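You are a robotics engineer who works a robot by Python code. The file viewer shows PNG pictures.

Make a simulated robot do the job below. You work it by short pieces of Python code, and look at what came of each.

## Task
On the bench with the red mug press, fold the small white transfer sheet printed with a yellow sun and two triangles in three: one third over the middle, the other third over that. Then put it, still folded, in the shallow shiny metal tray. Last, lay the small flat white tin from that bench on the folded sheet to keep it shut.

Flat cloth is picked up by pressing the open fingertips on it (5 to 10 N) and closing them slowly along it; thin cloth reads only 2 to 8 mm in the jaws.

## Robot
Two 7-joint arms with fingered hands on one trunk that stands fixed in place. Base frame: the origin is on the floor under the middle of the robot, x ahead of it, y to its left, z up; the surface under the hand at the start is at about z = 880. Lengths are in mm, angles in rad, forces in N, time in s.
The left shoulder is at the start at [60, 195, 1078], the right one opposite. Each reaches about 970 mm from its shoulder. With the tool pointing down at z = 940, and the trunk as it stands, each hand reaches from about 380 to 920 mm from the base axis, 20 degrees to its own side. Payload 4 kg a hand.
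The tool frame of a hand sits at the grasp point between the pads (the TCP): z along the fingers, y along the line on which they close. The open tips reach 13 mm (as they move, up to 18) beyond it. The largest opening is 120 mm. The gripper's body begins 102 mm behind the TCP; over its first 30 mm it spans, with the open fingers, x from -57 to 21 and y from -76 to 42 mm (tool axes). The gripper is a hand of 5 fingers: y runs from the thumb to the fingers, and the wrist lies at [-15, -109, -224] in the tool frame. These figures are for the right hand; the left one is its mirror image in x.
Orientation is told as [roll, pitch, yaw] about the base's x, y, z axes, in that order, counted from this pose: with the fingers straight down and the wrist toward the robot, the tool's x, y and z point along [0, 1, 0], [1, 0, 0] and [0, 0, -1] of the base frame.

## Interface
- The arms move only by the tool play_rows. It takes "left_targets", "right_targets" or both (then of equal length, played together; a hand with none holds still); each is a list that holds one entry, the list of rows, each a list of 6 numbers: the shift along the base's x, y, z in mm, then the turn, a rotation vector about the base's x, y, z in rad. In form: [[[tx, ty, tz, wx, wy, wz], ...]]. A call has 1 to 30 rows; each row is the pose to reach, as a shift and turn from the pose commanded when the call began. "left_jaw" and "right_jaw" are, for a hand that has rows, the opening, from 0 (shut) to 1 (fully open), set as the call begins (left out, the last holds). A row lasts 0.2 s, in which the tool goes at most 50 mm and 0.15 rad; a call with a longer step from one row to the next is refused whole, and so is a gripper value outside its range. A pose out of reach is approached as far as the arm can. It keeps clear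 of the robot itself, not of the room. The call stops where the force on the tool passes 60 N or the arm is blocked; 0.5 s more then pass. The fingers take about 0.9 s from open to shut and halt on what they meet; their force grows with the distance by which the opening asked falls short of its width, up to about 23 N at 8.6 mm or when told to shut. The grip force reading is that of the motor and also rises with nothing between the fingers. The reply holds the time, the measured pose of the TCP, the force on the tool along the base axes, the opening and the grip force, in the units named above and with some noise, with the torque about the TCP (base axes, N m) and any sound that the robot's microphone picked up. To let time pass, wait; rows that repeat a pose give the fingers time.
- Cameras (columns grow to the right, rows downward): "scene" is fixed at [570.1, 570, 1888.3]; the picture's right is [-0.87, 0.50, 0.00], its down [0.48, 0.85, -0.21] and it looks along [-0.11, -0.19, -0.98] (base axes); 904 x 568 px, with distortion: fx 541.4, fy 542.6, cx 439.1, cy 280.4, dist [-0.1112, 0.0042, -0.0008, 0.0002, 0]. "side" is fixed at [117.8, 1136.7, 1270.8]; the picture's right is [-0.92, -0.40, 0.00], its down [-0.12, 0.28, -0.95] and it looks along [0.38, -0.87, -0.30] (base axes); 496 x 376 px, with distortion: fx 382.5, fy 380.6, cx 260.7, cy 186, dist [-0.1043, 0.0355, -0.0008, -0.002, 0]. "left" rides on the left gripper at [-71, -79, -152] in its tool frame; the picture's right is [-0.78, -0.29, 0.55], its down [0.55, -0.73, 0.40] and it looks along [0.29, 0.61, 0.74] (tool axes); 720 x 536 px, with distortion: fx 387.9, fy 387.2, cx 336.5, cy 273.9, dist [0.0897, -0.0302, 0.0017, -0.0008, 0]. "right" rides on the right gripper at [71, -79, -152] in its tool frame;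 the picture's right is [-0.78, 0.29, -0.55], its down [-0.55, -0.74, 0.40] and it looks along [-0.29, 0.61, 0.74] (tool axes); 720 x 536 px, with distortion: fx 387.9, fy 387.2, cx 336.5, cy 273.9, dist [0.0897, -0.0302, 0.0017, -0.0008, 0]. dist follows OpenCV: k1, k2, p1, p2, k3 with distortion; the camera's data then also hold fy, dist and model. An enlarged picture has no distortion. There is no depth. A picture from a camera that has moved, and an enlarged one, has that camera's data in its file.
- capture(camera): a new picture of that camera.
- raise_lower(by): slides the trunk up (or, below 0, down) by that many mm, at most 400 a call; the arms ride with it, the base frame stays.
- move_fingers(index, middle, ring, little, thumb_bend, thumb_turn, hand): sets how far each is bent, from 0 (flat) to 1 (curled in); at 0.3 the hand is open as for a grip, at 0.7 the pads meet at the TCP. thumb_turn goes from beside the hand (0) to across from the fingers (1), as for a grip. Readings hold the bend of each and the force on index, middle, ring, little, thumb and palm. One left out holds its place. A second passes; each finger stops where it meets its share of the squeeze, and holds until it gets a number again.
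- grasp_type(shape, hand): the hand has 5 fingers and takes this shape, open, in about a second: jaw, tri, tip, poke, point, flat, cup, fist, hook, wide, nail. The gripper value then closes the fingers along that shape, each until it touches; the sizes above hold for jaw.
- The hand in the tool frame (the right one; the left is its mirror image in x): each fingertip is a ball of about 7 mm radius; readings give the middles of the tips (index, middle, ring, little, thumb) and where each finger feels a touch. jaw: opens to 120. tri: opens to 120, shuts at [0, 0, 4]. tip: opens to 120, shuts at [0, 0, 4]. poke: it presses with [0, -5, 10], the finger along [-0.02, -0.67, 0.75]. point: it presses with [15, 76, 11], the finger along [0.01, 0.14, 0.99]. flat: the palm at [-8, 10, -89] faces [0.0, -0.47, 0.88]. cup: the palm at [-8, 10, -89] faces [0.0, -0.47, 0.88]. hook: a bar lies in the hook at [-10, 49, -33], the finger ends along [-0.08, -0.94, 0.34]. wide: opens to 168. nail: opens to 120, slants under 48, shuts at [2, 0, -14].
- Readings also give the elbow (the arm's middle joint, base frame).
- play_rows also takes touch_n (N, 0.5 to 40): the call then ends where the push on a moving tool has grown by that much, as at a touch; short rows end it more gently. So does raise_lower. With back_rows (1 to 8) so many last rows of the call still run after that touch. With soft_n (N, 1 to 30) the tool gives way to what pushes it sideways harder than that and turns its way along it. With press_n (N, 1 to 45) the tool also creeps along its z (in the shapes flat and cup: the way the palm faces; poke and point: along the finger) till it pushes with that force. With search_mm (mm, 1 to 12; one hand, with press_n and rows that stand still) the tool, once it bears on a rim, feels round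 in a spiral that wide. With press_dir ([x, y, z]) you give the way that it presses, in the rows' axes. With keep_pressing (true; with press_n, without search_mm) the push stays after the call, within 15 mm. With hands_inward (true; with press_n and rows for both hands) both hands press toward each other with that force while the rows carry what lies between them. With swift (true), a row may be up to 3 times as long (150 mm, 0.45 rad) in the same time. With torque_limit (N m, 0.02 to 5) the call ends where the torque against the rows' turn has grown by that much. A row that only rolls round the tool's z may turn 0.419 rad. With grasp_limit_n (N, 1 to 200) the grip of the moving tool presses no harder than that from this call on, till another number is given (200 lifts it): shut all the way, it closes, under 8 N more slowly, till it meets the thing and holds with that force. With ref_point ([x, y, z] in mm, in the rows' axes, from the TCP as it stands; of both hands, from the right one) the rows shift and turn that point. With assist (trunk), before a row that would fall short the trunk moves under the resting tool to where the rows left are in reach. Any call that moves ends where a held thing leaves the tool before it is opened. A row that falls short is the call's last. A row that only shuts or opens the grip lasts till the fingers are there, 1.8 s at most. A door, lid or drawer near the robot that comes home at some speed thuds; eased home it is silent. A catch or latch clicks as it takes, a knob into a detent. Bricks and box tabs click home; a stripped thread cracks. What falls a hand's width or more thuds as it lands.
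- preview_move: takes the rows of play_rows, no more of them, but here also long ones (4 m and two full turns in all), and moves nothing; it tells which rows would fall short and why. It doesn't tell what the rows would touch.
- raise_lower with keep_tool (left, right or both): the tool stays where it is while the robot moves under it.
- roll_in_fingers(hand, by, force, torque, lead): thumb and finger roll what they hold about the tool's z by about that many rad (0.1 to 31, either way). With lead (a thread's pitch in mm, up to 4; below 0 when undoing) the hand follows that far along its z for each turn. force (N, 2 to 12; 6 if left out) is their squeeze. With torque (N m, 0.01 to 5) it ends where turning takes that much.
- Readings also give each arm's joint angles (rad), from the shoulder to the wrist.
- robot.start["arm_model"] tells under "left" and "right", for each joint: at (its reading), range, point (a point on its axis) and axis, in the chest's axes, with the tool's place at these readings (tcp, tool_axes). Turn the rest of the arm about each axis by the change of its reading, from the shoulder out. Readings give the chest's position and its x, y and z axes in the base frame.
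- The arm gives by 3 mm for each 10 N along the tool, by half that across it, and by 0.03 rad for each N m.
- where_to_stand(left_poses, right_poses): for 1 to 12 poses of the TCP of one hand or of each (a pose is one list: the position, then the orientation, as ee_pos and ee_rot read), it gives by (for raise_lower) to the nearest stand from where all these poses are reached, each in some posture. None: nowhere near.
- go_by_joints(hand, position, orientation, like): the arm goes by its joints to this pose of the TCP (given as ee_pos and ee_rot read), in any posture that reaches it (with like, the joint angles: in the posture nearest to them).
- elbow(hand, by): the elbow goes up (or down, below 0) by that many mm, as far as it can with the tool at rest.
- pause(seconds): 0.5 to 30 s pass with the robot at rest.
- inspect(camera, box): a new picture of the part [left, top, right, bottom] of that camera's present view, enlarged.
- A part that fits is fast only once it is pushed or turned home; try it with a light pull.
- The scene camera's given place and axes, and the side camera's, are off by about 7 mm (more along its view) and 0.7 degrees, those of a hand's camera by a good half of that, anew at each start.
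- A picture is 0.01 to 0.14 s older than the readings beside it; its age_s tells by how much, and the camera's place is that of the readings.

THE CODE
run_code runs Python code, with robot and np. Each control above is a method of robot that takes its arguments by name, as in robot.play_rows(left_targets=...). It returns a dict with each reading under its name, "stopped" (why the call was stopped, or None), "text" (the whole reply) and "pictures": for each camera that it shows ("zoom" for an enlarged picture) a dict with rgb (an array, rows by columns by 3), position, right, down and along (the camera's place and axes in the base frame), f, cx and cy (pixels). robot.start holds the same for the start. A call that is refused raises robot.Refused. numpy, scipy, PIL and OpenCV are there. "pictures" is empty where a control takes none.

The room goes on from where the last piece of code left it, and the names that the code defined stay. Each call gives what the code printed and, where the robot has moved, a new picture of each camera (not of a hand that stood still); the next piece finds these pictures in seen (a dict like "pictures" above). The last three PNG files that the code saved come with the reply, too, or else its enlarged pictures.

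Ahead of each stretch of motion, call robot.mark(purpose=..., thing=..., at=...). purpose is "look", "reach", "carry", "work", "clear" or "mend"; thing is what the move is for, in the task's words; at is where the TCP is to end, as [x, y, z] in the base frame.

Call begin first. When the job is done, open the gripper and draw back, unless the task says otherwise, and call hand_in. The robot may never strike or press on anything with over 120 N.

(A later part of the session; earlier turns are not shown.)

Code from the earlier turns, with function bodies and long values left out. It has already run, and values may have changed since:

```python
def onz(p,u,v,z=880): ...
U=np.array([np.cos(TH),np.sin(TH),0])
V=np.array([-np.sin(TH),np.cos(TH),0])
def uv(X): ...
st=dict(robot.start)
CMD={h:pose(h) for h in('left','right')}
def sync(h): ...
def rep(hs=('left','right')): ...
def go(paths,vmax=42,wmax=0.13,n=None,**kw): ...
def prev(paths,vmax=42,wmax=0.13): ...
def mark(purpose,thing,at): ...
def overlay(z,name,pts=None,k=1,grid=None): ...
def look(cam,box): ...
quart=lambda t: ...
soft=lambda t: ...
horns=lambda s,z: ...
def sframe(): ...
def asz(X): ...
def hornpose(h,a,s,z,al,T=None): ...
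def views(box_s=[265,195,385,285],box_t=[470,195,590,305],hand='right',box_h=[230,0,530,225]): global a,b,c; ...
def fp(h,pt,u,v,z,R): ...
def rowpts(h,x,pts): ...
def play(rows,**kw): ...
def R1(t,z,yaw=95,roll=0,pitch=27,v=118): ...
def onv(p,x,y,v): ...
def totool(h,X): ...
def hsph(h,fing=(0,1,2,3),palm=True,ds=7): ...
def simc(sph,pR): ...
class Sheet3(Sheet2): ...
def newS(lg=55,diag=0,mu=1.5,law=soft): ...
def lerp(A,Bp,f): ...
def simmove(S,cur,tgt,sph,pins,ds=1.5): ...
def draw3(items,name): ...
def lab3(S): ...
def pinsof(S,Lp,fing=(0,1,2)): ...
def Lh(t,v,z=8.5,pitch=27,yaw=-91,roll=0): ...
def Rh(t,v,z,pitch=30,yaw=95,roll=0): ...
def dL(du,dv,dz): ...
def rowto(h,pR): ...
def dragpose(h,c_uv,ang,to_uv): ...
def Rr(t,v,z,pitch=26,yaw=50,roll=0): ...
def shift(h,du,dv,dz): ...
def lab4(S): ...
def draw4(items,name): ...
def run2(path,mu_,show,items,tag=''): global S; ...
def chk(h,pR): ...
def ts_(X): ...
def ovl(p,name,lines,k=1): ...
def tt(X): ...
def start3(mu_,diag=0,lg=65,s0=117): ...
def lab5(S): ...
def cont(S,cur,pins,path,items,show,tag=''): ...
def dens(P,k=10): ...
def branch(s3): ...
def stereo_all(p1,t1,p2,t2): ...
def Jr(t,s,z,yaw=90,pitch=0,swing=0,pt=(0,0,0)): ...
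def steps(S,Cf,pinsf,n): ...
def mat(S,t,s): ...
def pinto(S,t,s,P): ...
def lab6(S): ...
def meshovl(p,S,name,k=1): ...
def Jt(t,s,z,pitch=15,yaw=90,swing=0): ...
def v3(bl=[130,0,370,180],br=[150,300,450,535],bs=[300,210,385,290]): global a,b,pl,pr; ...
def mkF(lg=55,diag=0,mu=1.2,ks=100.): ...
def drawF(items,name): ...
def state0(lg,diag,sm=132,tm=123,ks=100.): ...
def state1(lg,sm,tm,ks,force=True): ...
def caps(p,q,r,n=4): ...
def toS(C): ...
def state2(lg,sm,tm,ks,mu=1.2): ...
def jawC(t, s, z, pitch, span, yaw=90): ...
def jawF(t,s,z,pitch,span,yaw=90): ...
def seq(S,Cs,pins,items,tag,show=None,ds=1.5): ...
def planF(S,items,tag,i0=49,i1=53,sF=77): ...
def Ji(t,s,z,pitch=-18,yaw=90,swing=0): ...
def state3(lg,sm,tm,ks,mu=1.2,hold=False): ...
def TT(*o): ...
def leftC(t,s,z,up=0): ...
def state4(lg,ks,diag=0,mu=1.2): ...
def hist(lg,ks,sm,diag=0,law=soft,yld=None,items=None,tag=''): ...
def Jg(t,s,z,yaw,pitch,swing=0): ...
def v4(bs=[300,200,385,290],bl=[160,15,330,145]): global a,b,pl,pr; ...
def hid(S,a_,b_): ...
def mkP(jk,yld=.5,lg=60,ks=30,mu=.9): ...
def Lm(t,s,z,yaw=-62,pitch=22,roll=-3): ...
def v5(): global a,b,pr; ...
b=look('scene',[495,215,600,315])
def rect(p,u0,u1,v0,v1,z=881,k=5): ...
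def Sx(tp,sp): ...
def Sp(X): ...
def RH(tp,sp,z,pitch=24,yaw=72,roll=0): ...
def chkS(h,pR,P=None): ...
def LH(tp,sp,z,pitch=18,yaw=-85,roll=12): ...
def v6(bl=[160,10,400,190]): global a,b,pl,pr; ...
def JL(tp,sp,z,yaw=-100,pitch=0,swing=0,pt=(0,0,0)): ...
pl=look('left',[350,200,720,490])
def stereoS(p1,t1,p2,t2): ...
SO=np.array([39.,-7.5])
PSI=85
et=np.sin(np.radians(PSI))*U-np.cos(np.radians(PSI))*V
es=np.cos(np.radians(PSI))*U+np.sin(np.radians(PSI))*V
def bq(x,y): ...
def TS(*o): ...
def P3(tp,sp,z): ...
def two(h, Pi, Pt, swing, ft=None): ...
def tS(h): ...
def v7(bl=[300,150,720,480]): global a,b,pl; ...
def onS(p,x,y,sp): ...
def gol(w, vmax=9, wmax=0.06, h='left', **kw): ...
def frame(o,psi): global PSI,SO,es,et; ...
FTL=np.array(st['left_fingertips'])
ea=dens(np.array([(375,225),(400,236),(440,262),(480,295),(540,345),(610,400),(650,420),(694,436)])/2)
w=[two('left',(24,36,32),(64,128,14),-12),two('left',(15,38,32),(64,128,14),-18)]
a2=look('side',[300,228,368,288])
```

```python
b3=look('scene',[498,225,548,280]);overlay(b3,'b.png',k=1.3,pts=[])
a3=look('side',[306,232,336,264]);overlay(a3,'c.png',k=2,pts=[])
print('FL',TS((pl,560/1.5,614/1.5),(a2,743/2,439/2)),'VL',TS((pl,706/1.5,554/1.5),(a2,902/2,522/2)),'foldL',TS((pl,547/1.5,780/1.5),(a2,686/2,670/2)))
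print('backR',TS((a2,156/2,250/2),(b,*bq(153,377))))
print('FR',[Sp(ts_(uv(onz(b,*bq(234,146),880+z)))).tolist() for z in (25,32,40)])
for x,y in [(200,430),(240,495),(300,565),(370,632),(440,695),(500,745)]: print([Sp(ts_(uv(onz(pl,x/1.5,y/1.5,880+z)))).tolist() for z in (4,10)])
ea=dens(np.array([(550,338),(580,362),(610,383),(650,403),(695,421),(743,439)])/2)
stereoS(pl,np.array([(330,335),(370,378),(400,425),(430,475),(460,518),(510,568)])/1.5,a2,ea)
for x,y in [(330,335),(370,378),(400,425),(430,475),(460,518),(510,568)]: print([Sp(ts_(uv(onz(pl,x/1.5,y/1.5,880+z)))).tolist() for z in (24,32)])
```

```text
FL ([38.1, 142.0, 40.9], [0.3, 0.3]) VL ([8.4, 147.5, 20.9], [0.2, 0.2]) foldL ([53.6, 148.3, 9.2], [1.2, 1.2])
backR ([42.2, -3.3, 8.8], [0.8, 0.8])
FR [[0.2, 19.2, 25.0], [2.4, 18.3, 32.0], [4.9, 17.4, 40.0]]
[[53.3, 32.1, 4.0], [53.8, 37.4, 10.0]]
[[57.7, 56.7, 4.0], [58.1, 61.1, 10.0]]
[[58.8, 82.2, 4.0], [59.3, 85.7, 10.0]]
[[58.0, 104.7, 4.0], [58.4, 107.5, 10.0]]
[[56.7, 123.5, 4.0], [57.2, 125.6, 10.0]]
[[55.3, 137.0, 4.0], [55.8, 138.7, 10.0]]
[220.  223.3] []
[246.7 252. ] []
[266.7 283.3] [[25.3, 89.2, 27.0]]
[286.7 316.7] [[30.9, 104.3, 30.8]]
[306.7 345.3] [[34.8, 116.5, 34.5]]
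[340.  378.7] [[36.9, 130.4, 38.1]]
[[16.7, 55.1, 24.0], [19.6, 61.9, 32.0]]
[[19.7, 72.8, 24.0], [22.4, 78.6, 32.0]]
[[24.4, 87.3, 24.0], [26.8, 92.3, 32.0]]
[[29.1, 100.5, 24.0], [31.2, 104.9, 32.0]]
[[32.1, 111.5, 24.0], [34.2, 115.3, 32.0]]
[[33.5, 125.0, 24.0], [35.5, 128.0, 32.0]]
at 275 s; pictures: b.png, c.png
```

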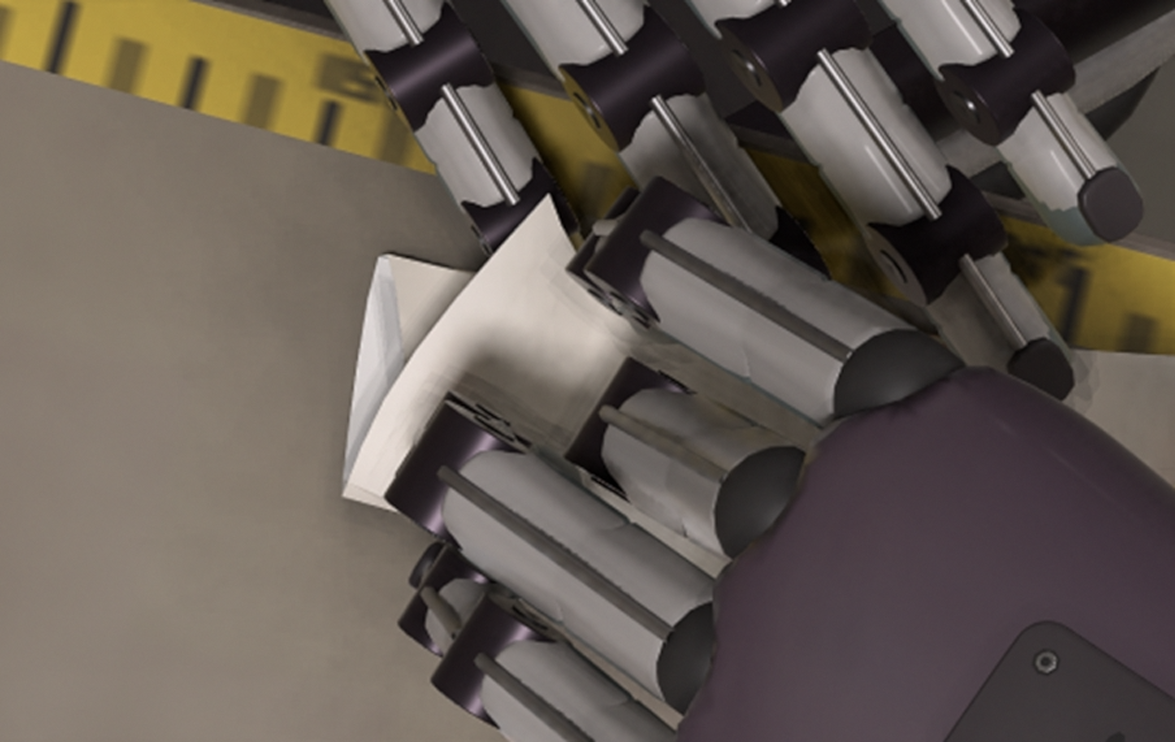

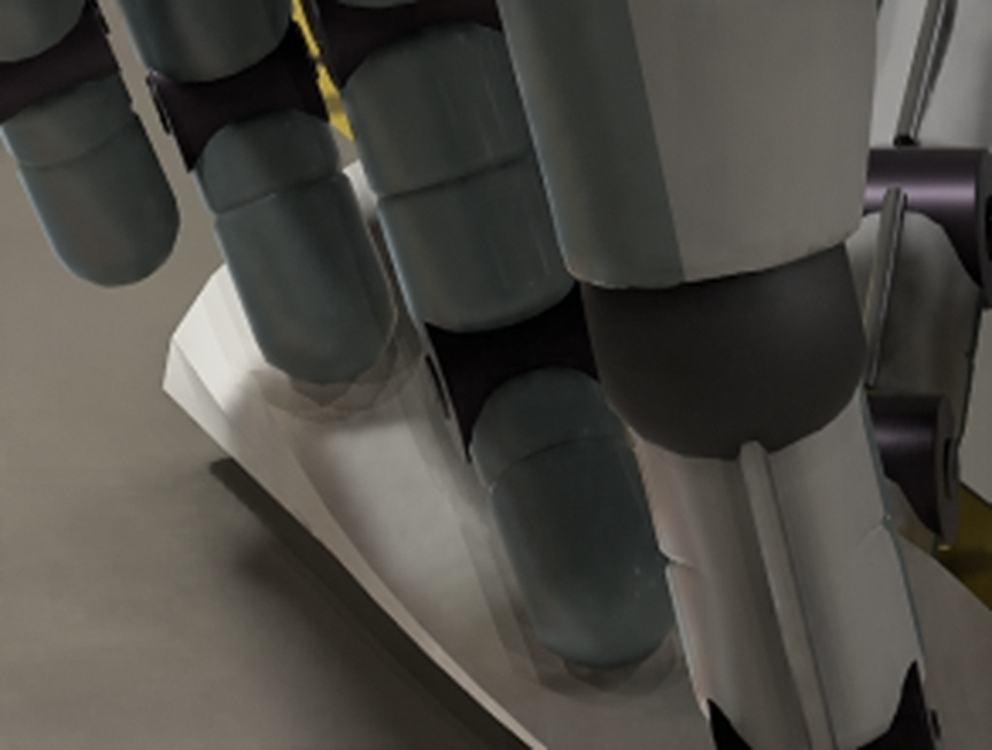

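```python
sync('left');FTL=np.array(st['left_fingertips'])
w=[two('left',(27,36,34),(73,126,15),-18),two('left',(38,37,34),(82,122,16),-22)]
w2=[two('left',(37,36,32),(66,127,26),-32),two('left',(34,36,31),(53,130,32),-38),two('left',(31,36,30),(43,131,30),-38)]
for q in w+w2: print(chkS('left',q,FTL)[:5])
prev({'left':w+w2})
mark('work','transfer sheet, second third',w2[-1][0])
gol(w,vmax=8,wmax=0.06)
print(tS('left'));v7([240,150,700,536])
a2=look('side',[300,228,368,288]);overlay(a2,'a.png',k=2,pts=[])
```

```text
[[27, 36, 34], [58, 66, 21], [55, 21, 29], [73, 12, 39], [71, 123, 15]]
[[38, 37, 34], [69, 67, 20], [66, 22, 27], [84, 12, 35], [83, 124, 15]]
[[37, 36, 32], [62, 72, 21], [65, 27, 19], [85, 19, 24], [67, 131, 25]]
[[34, 36, 31], [54, 76, 22], [62, 31, 15], [83, 25, 17], [53, 134, 32]]
[[31, 36, 30], [48, 77, 21], [59, 33, 14], [80, 29, 16], [43, 135, 30]]
7 every row is in reach
left fingertips at the last pose, as now bent (base frame): [[291.0, 421.0, 910.0], [268.0, 459.0, 901.0], [310.0, 443.0, 894.0], [326.0, 458.0, 895.0], [220.0, 490.0, 910.0]]
[[36.6, 38.9, 33.8], [68.0, 69.2, 20.6], [66.0, 24.7, 26.5], [82.8, 14.6, 35.2], [81.9, 126.1, 15.3]]
at 277 s; pictures: scene, left, side, b.png, c.png, a.png
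```

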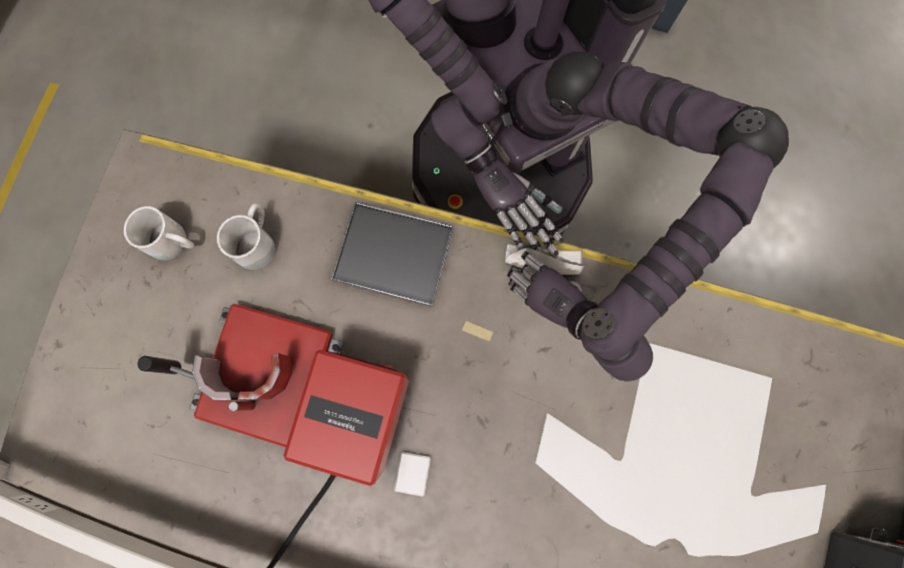

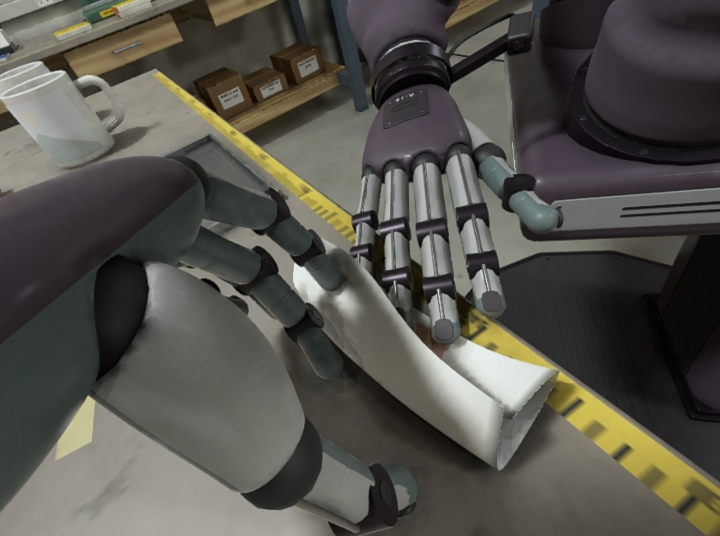

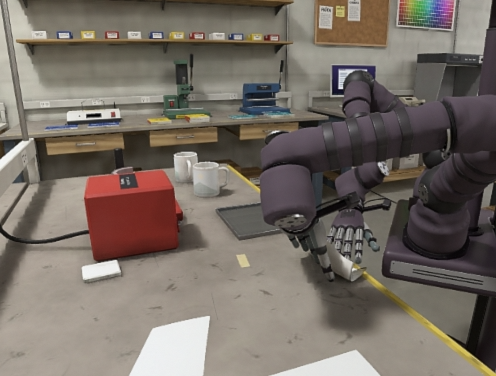

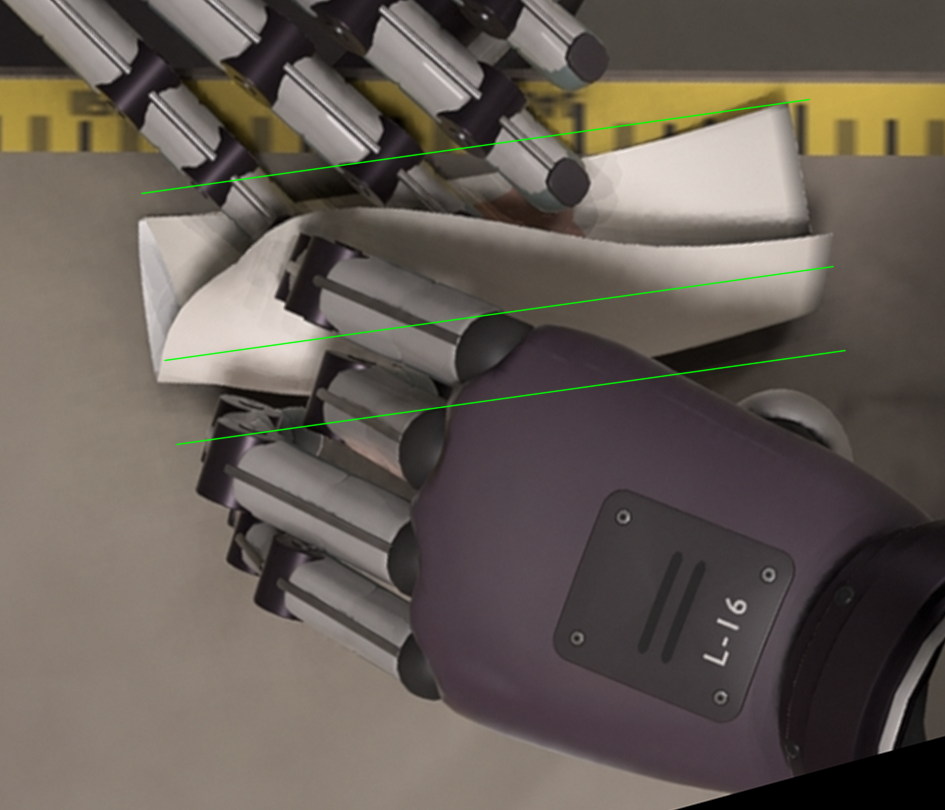

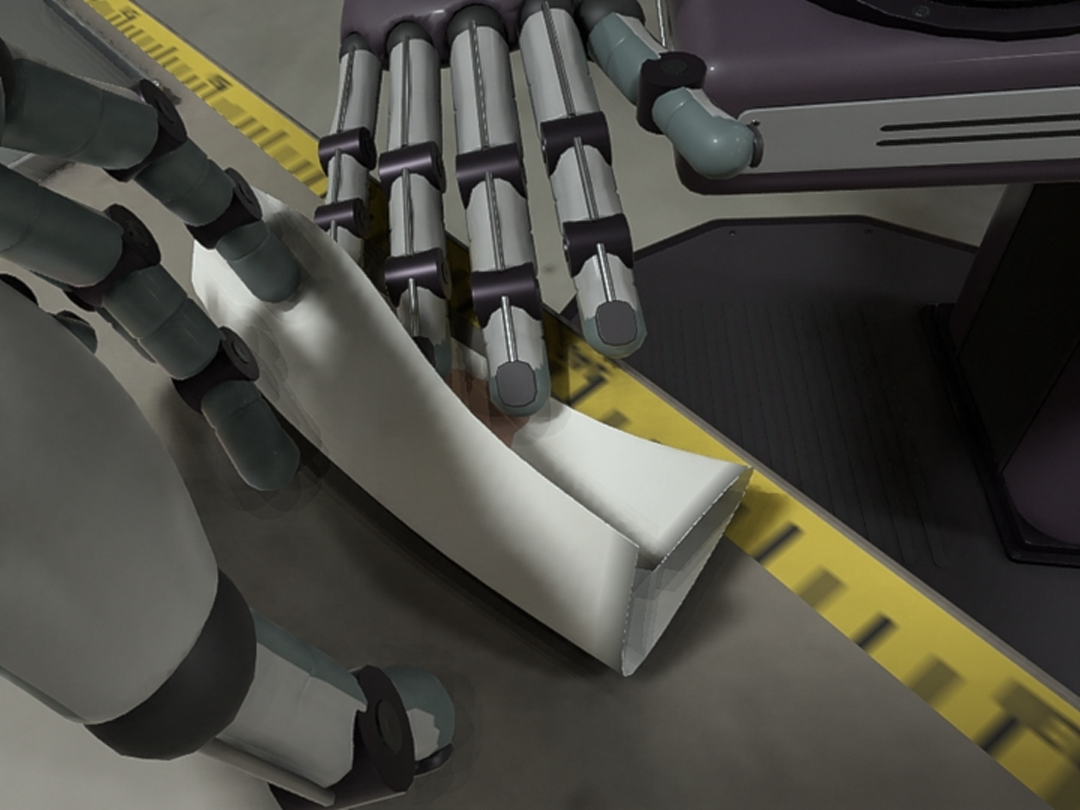

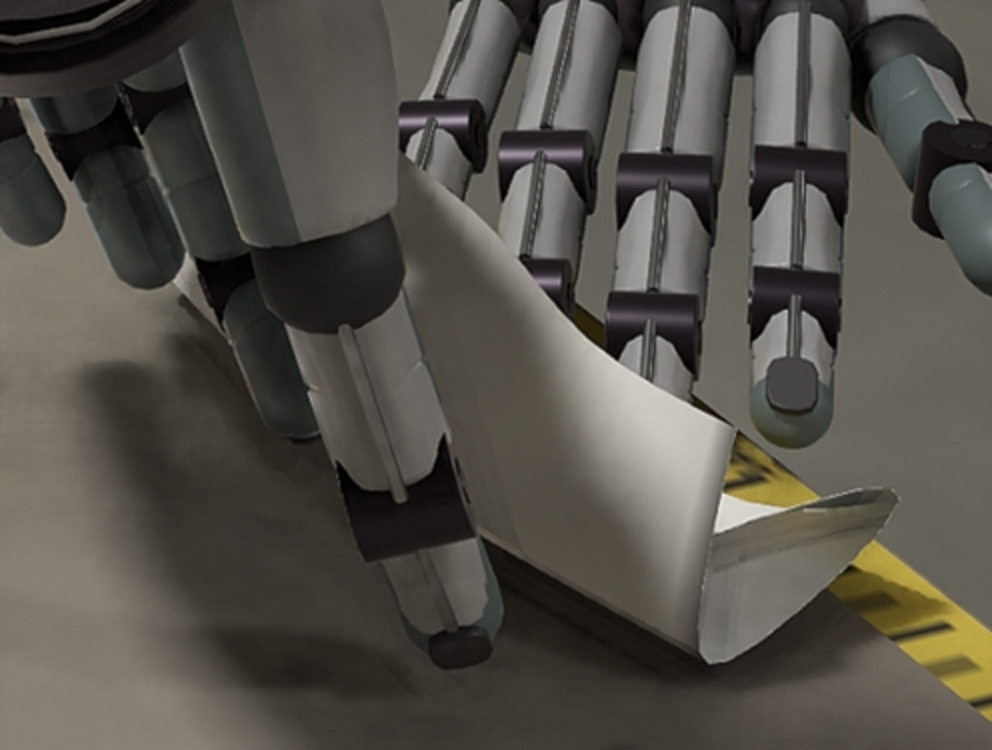

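```python
b3=look('scene',[500,226,540,266]);overlay(b3,'b.png',k=1.5,pts=[])
z_=look('left',[280,200,440,330]);overlay(z_,'c.png',k=1.4,pts=[])
z3_=look('right',[380,100,620,290]);overlay(z3_,'e.png',k=1.3,pts=[])
```

```text
at 277 s; pictures: b.png, c.png, e.png
```

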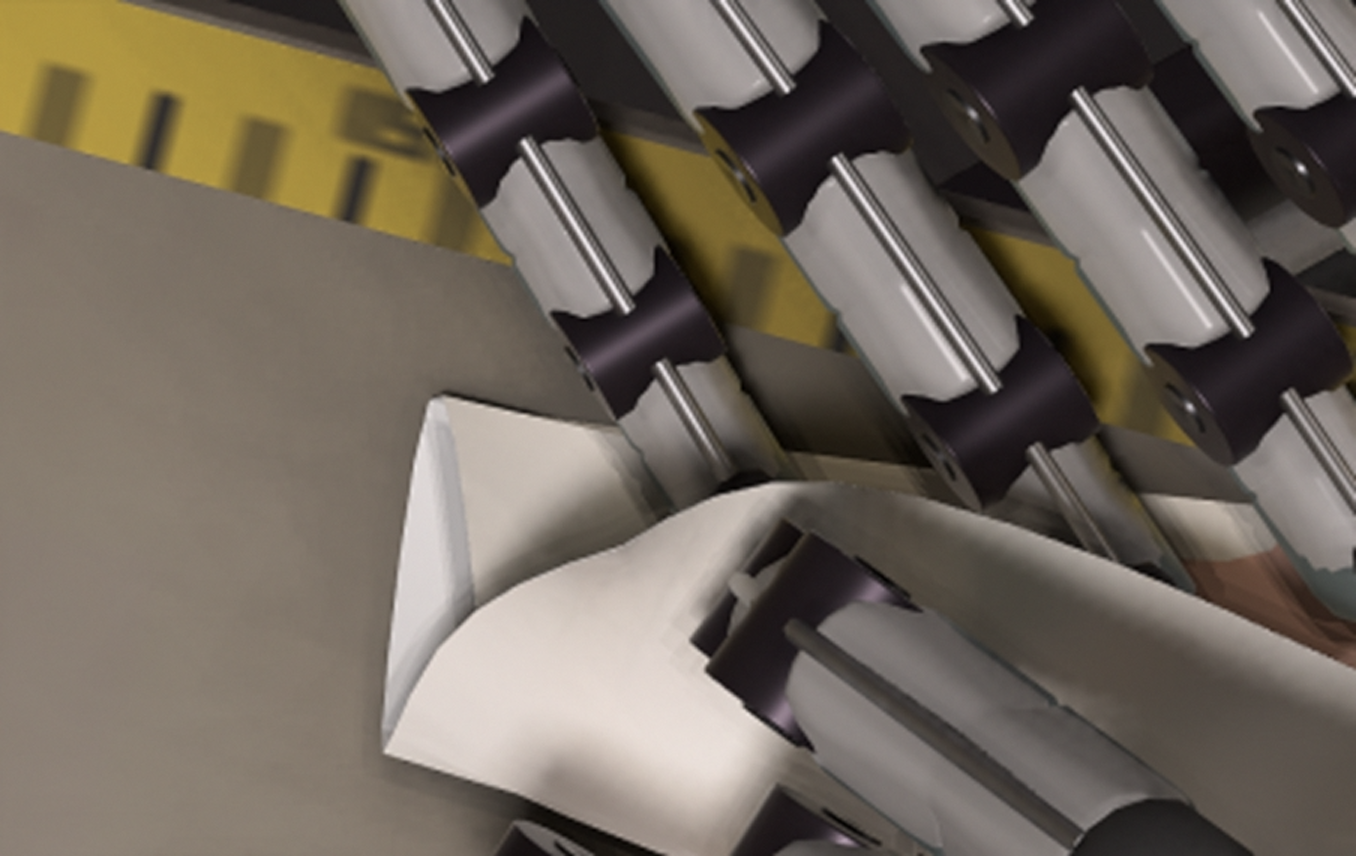

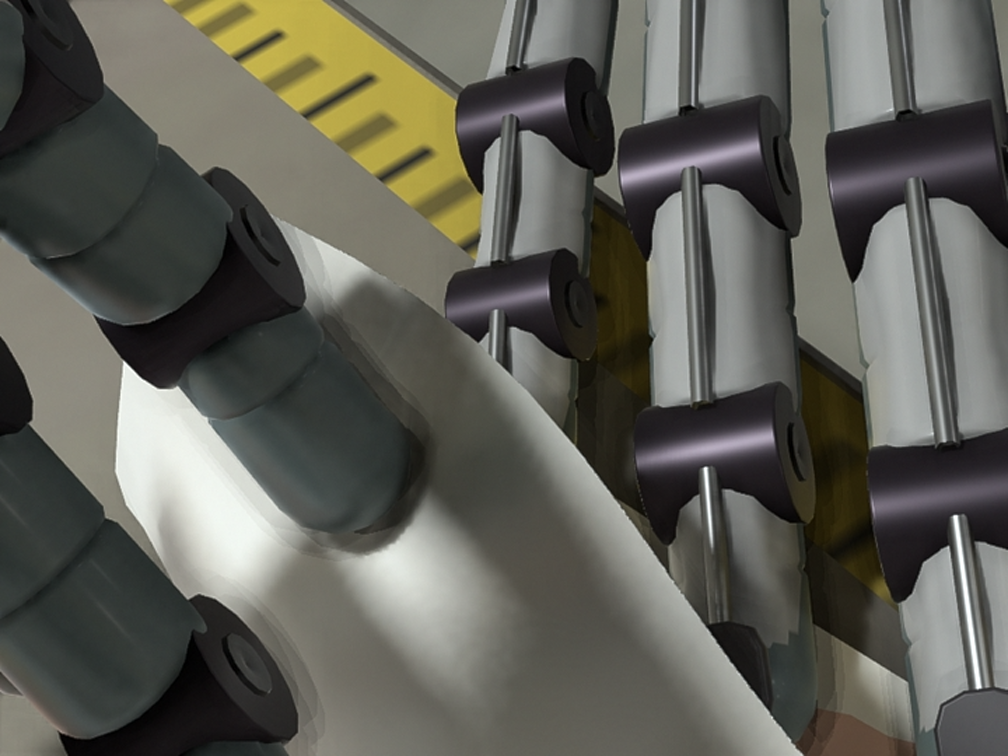

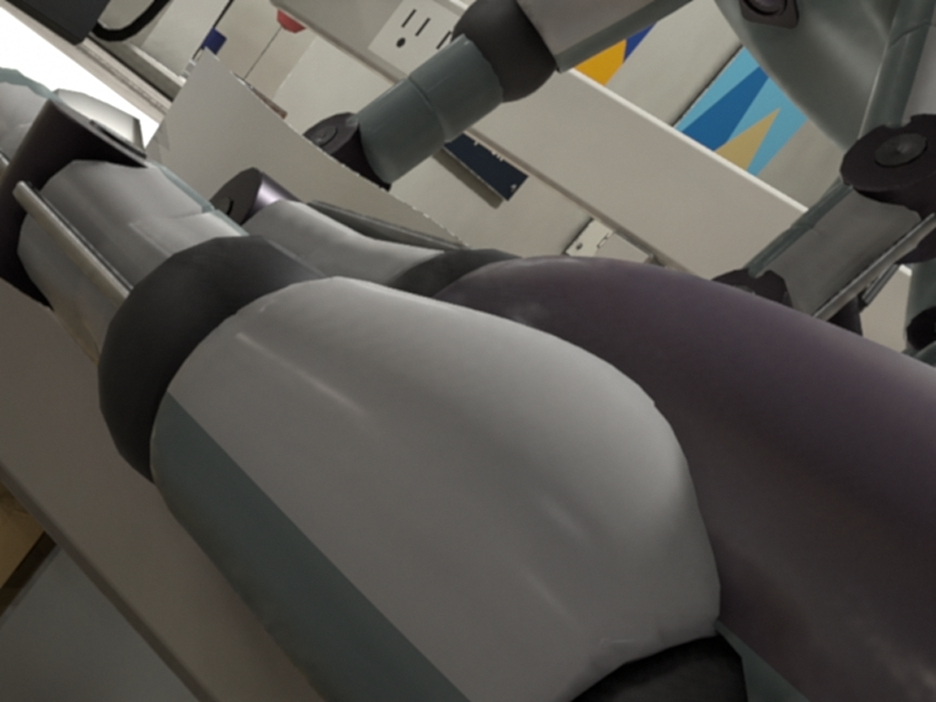

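```python
sync('left');FTL=np.array(st['left_fingertips'])
w=[two('left',(44,37,44),(78,125,19),-28),two('left',(56,35,52),(72,126,26),-36)]
for q in w: print(chkS('left',q,FTL)[:5])
mark('mend','transfer sheet, second third',w[-1][0])
gol(w,vmax=8,wmax=0.06)
print(tS('left'));v7([240,150,700,536])
a2=look('side',[300,228,368,288]);overlay(a2,'a.png',k=2,pts=[])
```

```text
[[44, 37, 44], [70, 69, 26], [73, 25, 33], [92, 16, 40], [78, 127, 18]]
[[56, 35, 52], [74, 71, 32], [85, 28, 37], [105, 22, 41], [72, 129, 24]]
[[55.3, 33.6, 51.8], [74.2, 70.3, 32.0], [84.7, 26.8, 37.3], [105.0, 21.6, 41.4], [71.8, 128.6, 24.8]]
at 279 s; pictures: scene, left, side, b.png, c.png, a.png
```

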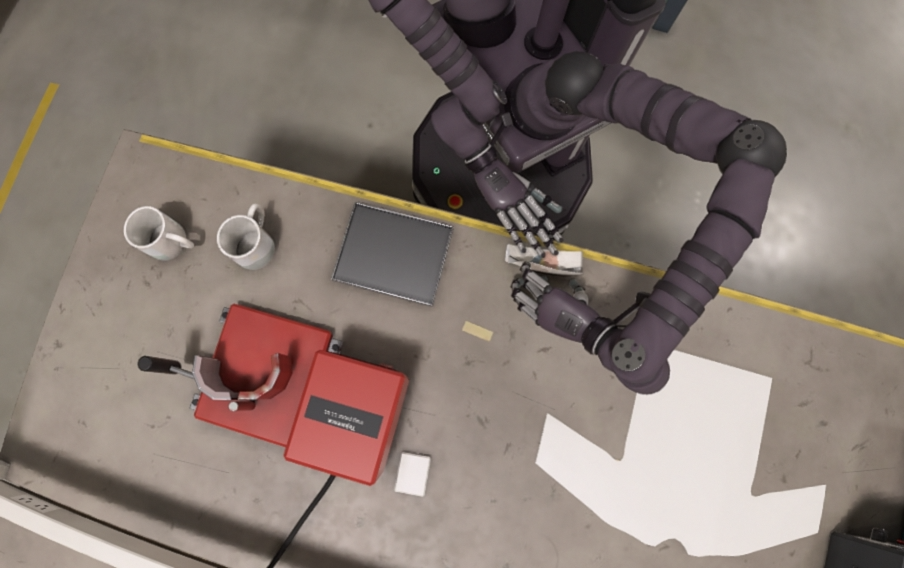

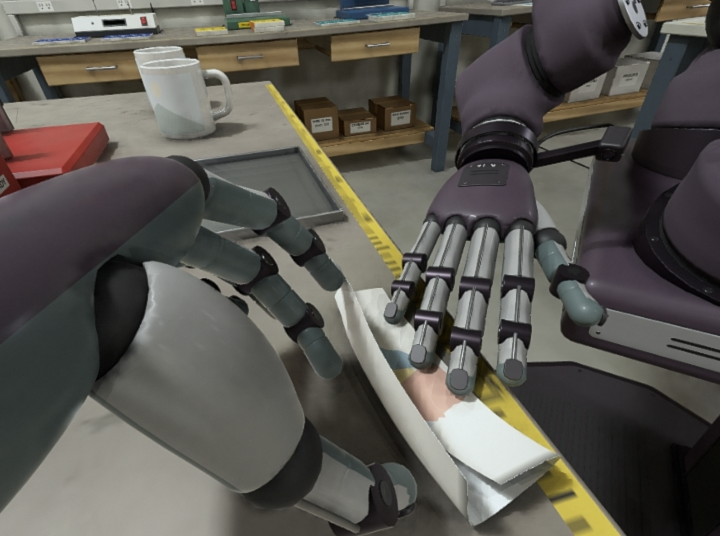

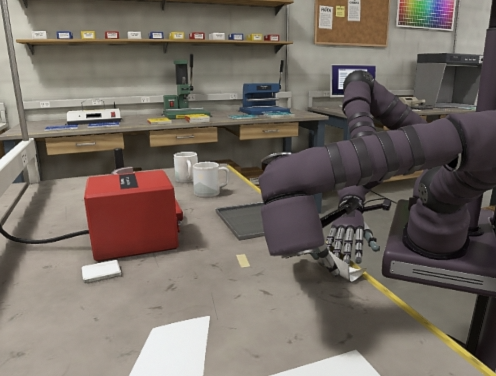

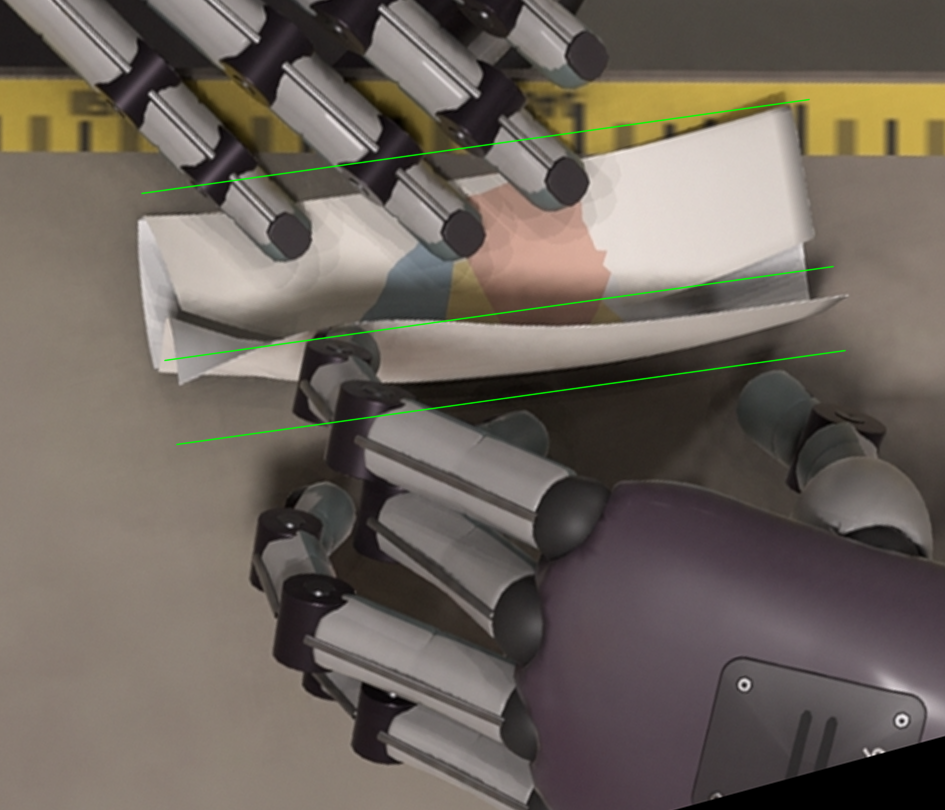

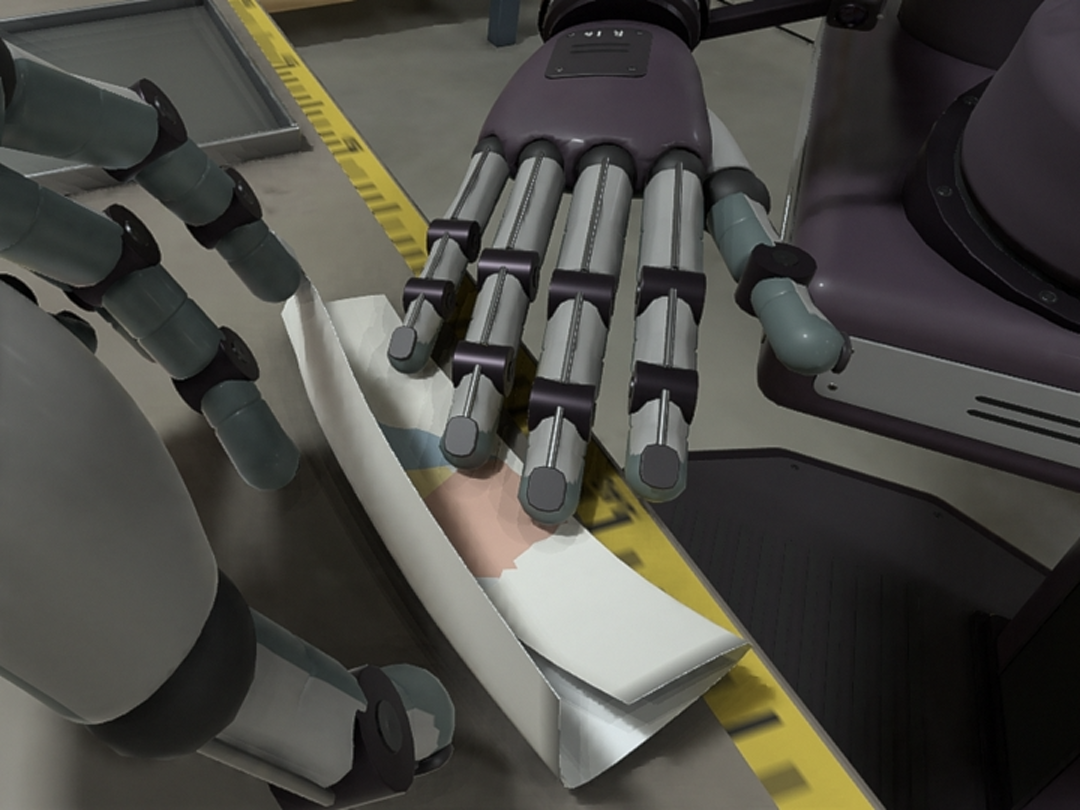

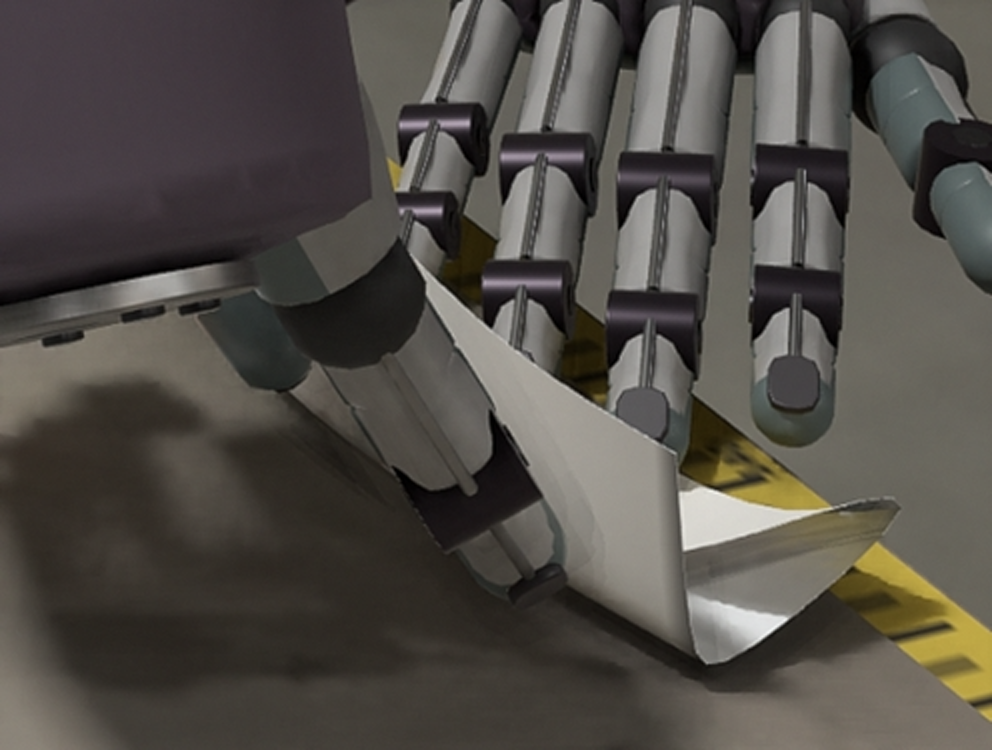

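```python
sync('left');FTL=np.array(st['left_fingertips'])
w=[two('left',(52,34,51),(60,131,30),-43),two('left',(38,35,45),(48,131,29),-45),two('left',(26,35,36),(41,131,24.5),-40)]
for q in w: print(chkS('left',q,FTL)[:5])
prev({'left':w})
mark('work','transfer sheet, second third',w[-1][0])
gol(w,vmax=7,wmax=0.06)
rep();print(tS('left'));v7([240,150,700,536])
a2=look('side',[300,228,368,288]);overlay(a2,'a.png',k=2,pts=[])
```

```text
[[52, 34, 51], [66, 73, 32], [79, 30, 32], [100, 25, 34], [60, 131, 29]]
[[38, 34, 45], [52, 74, 27], [65, 31, 25], [85, 26, 26], [48, 133, 28]]
[[26, 35, 36], [43, 74, 21], [54, 30, 19], [75, 25, 21], [41, 133, 24]]
4 every row is in reach
left fingertips at the last pose, as now bent (base frame): [[290.0, 418.0, 916.0], [269.0, 455.0, 902.0], [312.0, 437.0, 899.0], [328.0, 452.0, 901.0], [222.0, 489.0, 904.0]]
t 281.5 stopped None
left uvz [507.8 138.6 912.2] rot [-0.695, -0.092, -0.752] F [ 0.  -0.4  0.7] open 84.3 ff [0.0, 0.0, 0.1, 0.0, 0.0, 0.1]
   tips [[501.6, 89.3, 916.2], [514.0, 130.8, 901.9], [530.5, 89.0, 899.4], [551.6, 86.1, 901.6], [503.5, 188.7, 904.3]]
right uvz [399.4  68.5 815.1] rot [0.109, -0.458, 1.652] F [-0.4  1.3 11.7] open 0.1 ff [0.1, 0.0, 0.1, 0.0, 0.1, 0.0]
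   tips [[452.2, 145.3, 891.0], [477.7, 141.3, 888.3], [488.9, 119.0, 887.0], [490.8, 83.0, 887.4], [396.9, 126.2, 900.4]]
[[27.8, 34.5, 36.2], [45.8, 73.8, 21.9], [56.3, 30.2, 19.4], [76.8, 24.3, 21.6], [43.5, 132.6, 24.3]]
at 281 s; pictures: scene, left, side, b.png, c.png, a.png
```

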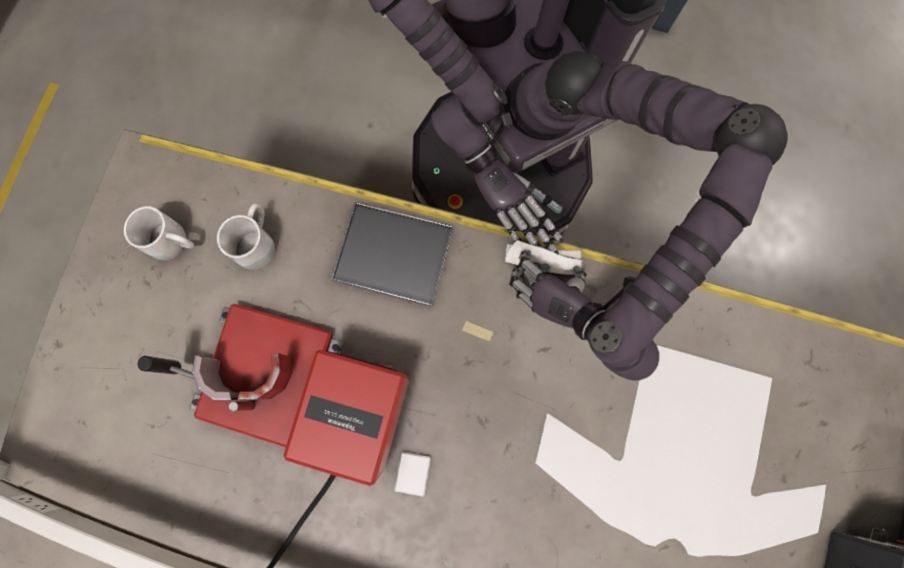

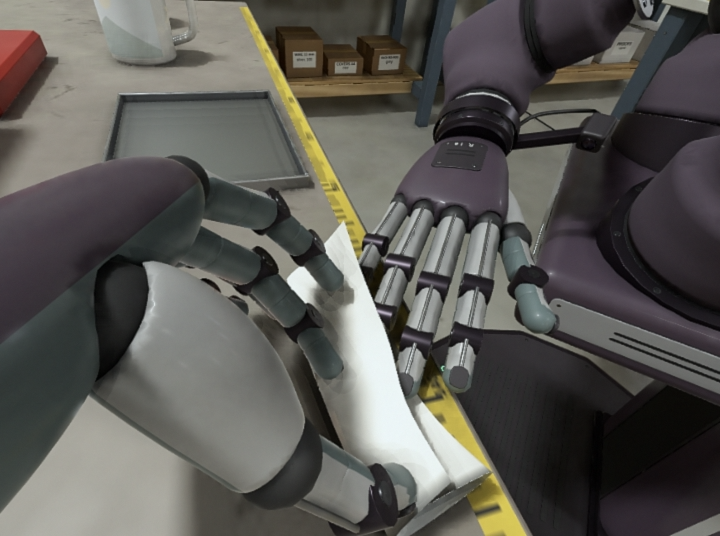

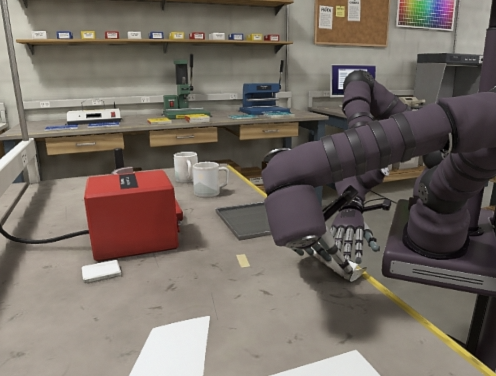

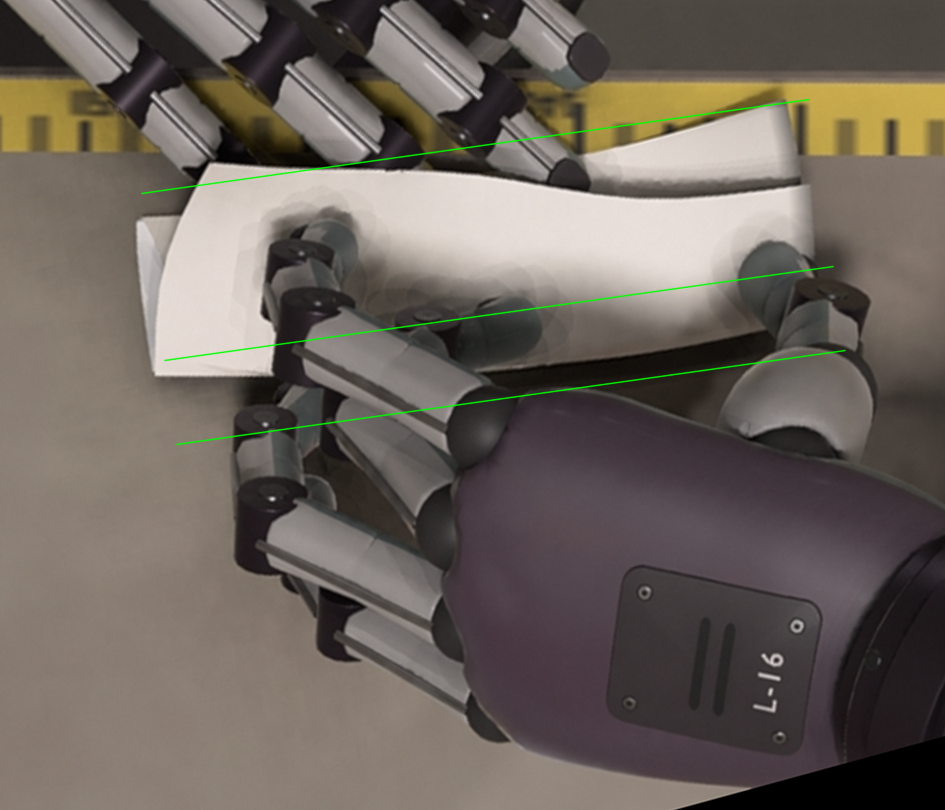

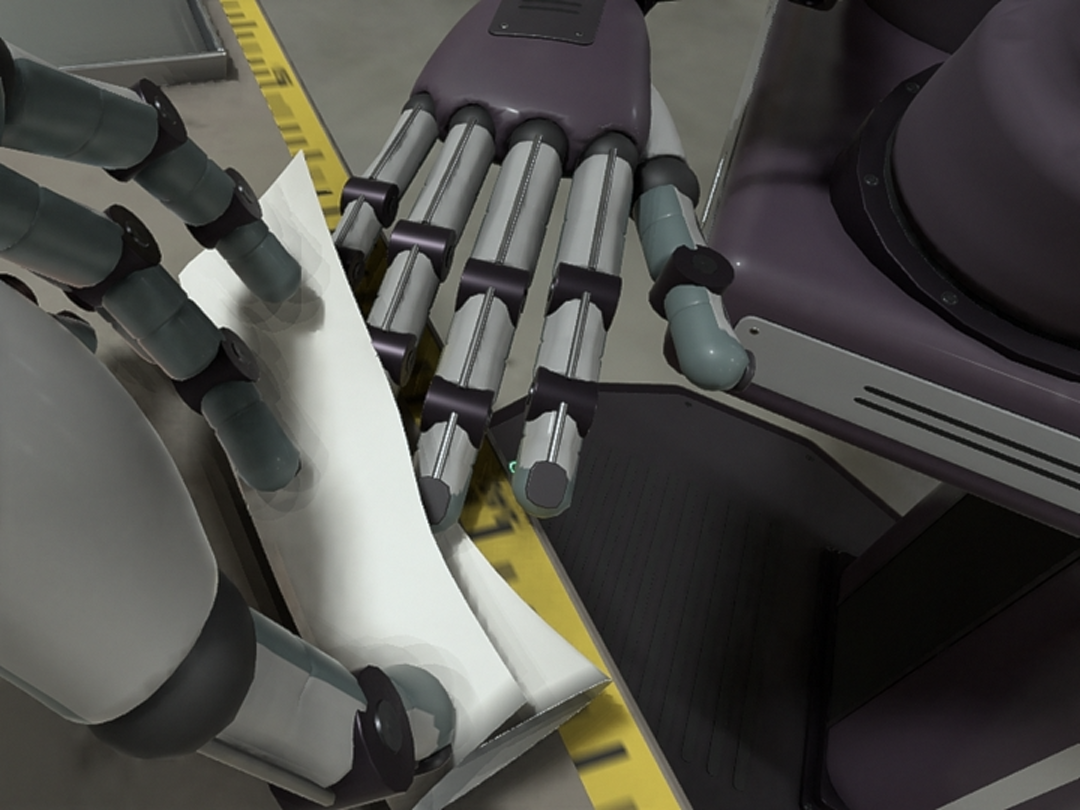

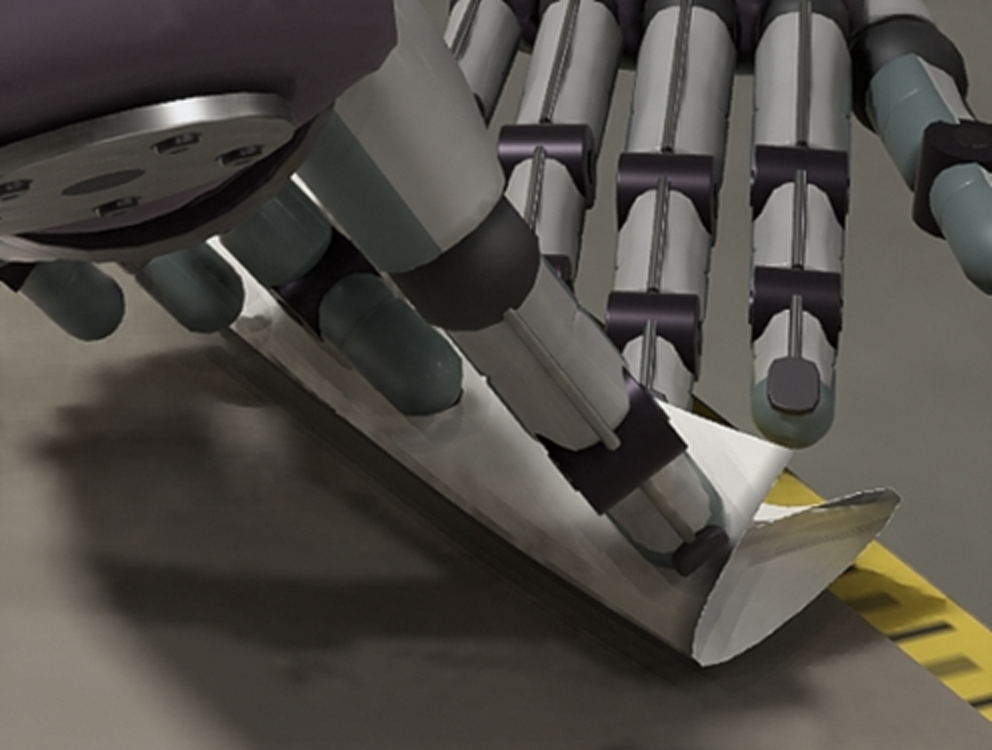

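```python
sync('right')
dr=np.cos(np.radians(52))*U+np.sin(np.radians(52))*V
pR_,RR_=CMD['right']
wR=[(pR_+[0,0,4.5]-dr*3,RR_),(pR_+[0,0,6]-dr*25,RR_),(pR_+[0,0,9]-dr*58,RR_)]
wL=[two('left',(26,35,35),(40.5,131,24),-39),two('left',(25,35,33),(39.5,131,23),-37),two('left',(22,35,27),(37,131,20),-29)]
print(chkS('right',wR[-1]))
prev({'right':wR,'left':wL})
mark('clear','transfer sheet',wR[-1][0])
r=go({'right':wR,'left':wL},vmax=12,wmax=0.05)
rep();print(tS('left'),tS('right'));v7([240,150,700,536])
a2=look('side',[300,228,368,288]);overlay(a2,'a.png',k=2,pts=[])
```

```text
[[-53, 56, 20], [-29, 49, 17], [-22, 26, 16], [-26, -10, 16], [-126, -16, 45], [-92, -68, 35], [-259, -65, 51], [-238, -171, 94]]
2 every row is in reach
left fingertips at the last pose, as now bent (base frame): [[288.0, 414.0, 907.0], [267.0, 454.0, 897.0], [310.0, 436.0, 896.0], [326.0, 451.0, 901.0], [219.0, 486.0, 900.0]]
right fingertips at the last pose, as now bent (base frame): [[223.0, 366.0, 890.0], [244.0, 381.0, 886.0], [267.0, 373.0, 884.0], [293.0, 348.0, 885.0], [196.0, 314.0, 901.0]]
STOP: stopped in row 7 (left hand): the held thing left the tool; the commanded pose is now the measured one
t 283.2 stopped stopped in row 7 (left hand): the held thing left the tool; the commanded pose is now the measured one
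left uvz [507.4 138.7 908.9] rot [-0.592, -0.069, -0.744] F [-0.4  0.1  0.2] open 84.0 ff [0.1, 0.0, 0.0, 0.0, 0.0, 0.0]
   tips [[501.7, 89.3, 911.0], [514.7, 131.3, 899.0], [532.2, 89.9, 897.2], [553.0, 87.2, 901.5], [503.0, 188.9, 901.9]]
right uvz [379.6  45.2 820.5] rot [0.112, -0.461, 1.65] F [ 0.4 -0.6  4.6] open 0.1 ff [0.1, 0.0, 0.0, 0.0, 0.0, 0.0]
   tips [[432.5, 121.6, 896.7], [457.9, 117.6, 894.0], [468.0, 94.0, 886.7], [471.0, 59.3, 892.9], [377.2, 102.5, 906.1]]
[[27.9, 34.5, 31.0], [46.6, 74.2, 19.0], [58.2, 30.8, 17.2], [78.4, 25.2, 21.5], [43.0, 132.9, 21.9]] [[-36.2, 76.1, 16.7], [-11.6, 68.6, 14.0], [-4.9, 43.8, 6.7], [-6.7, 9.0, 12.9], [-93.6, 64.9, 26.1]]
at 283 s; pictures: scene, right, left, side, b.png, c.png, a.png
```

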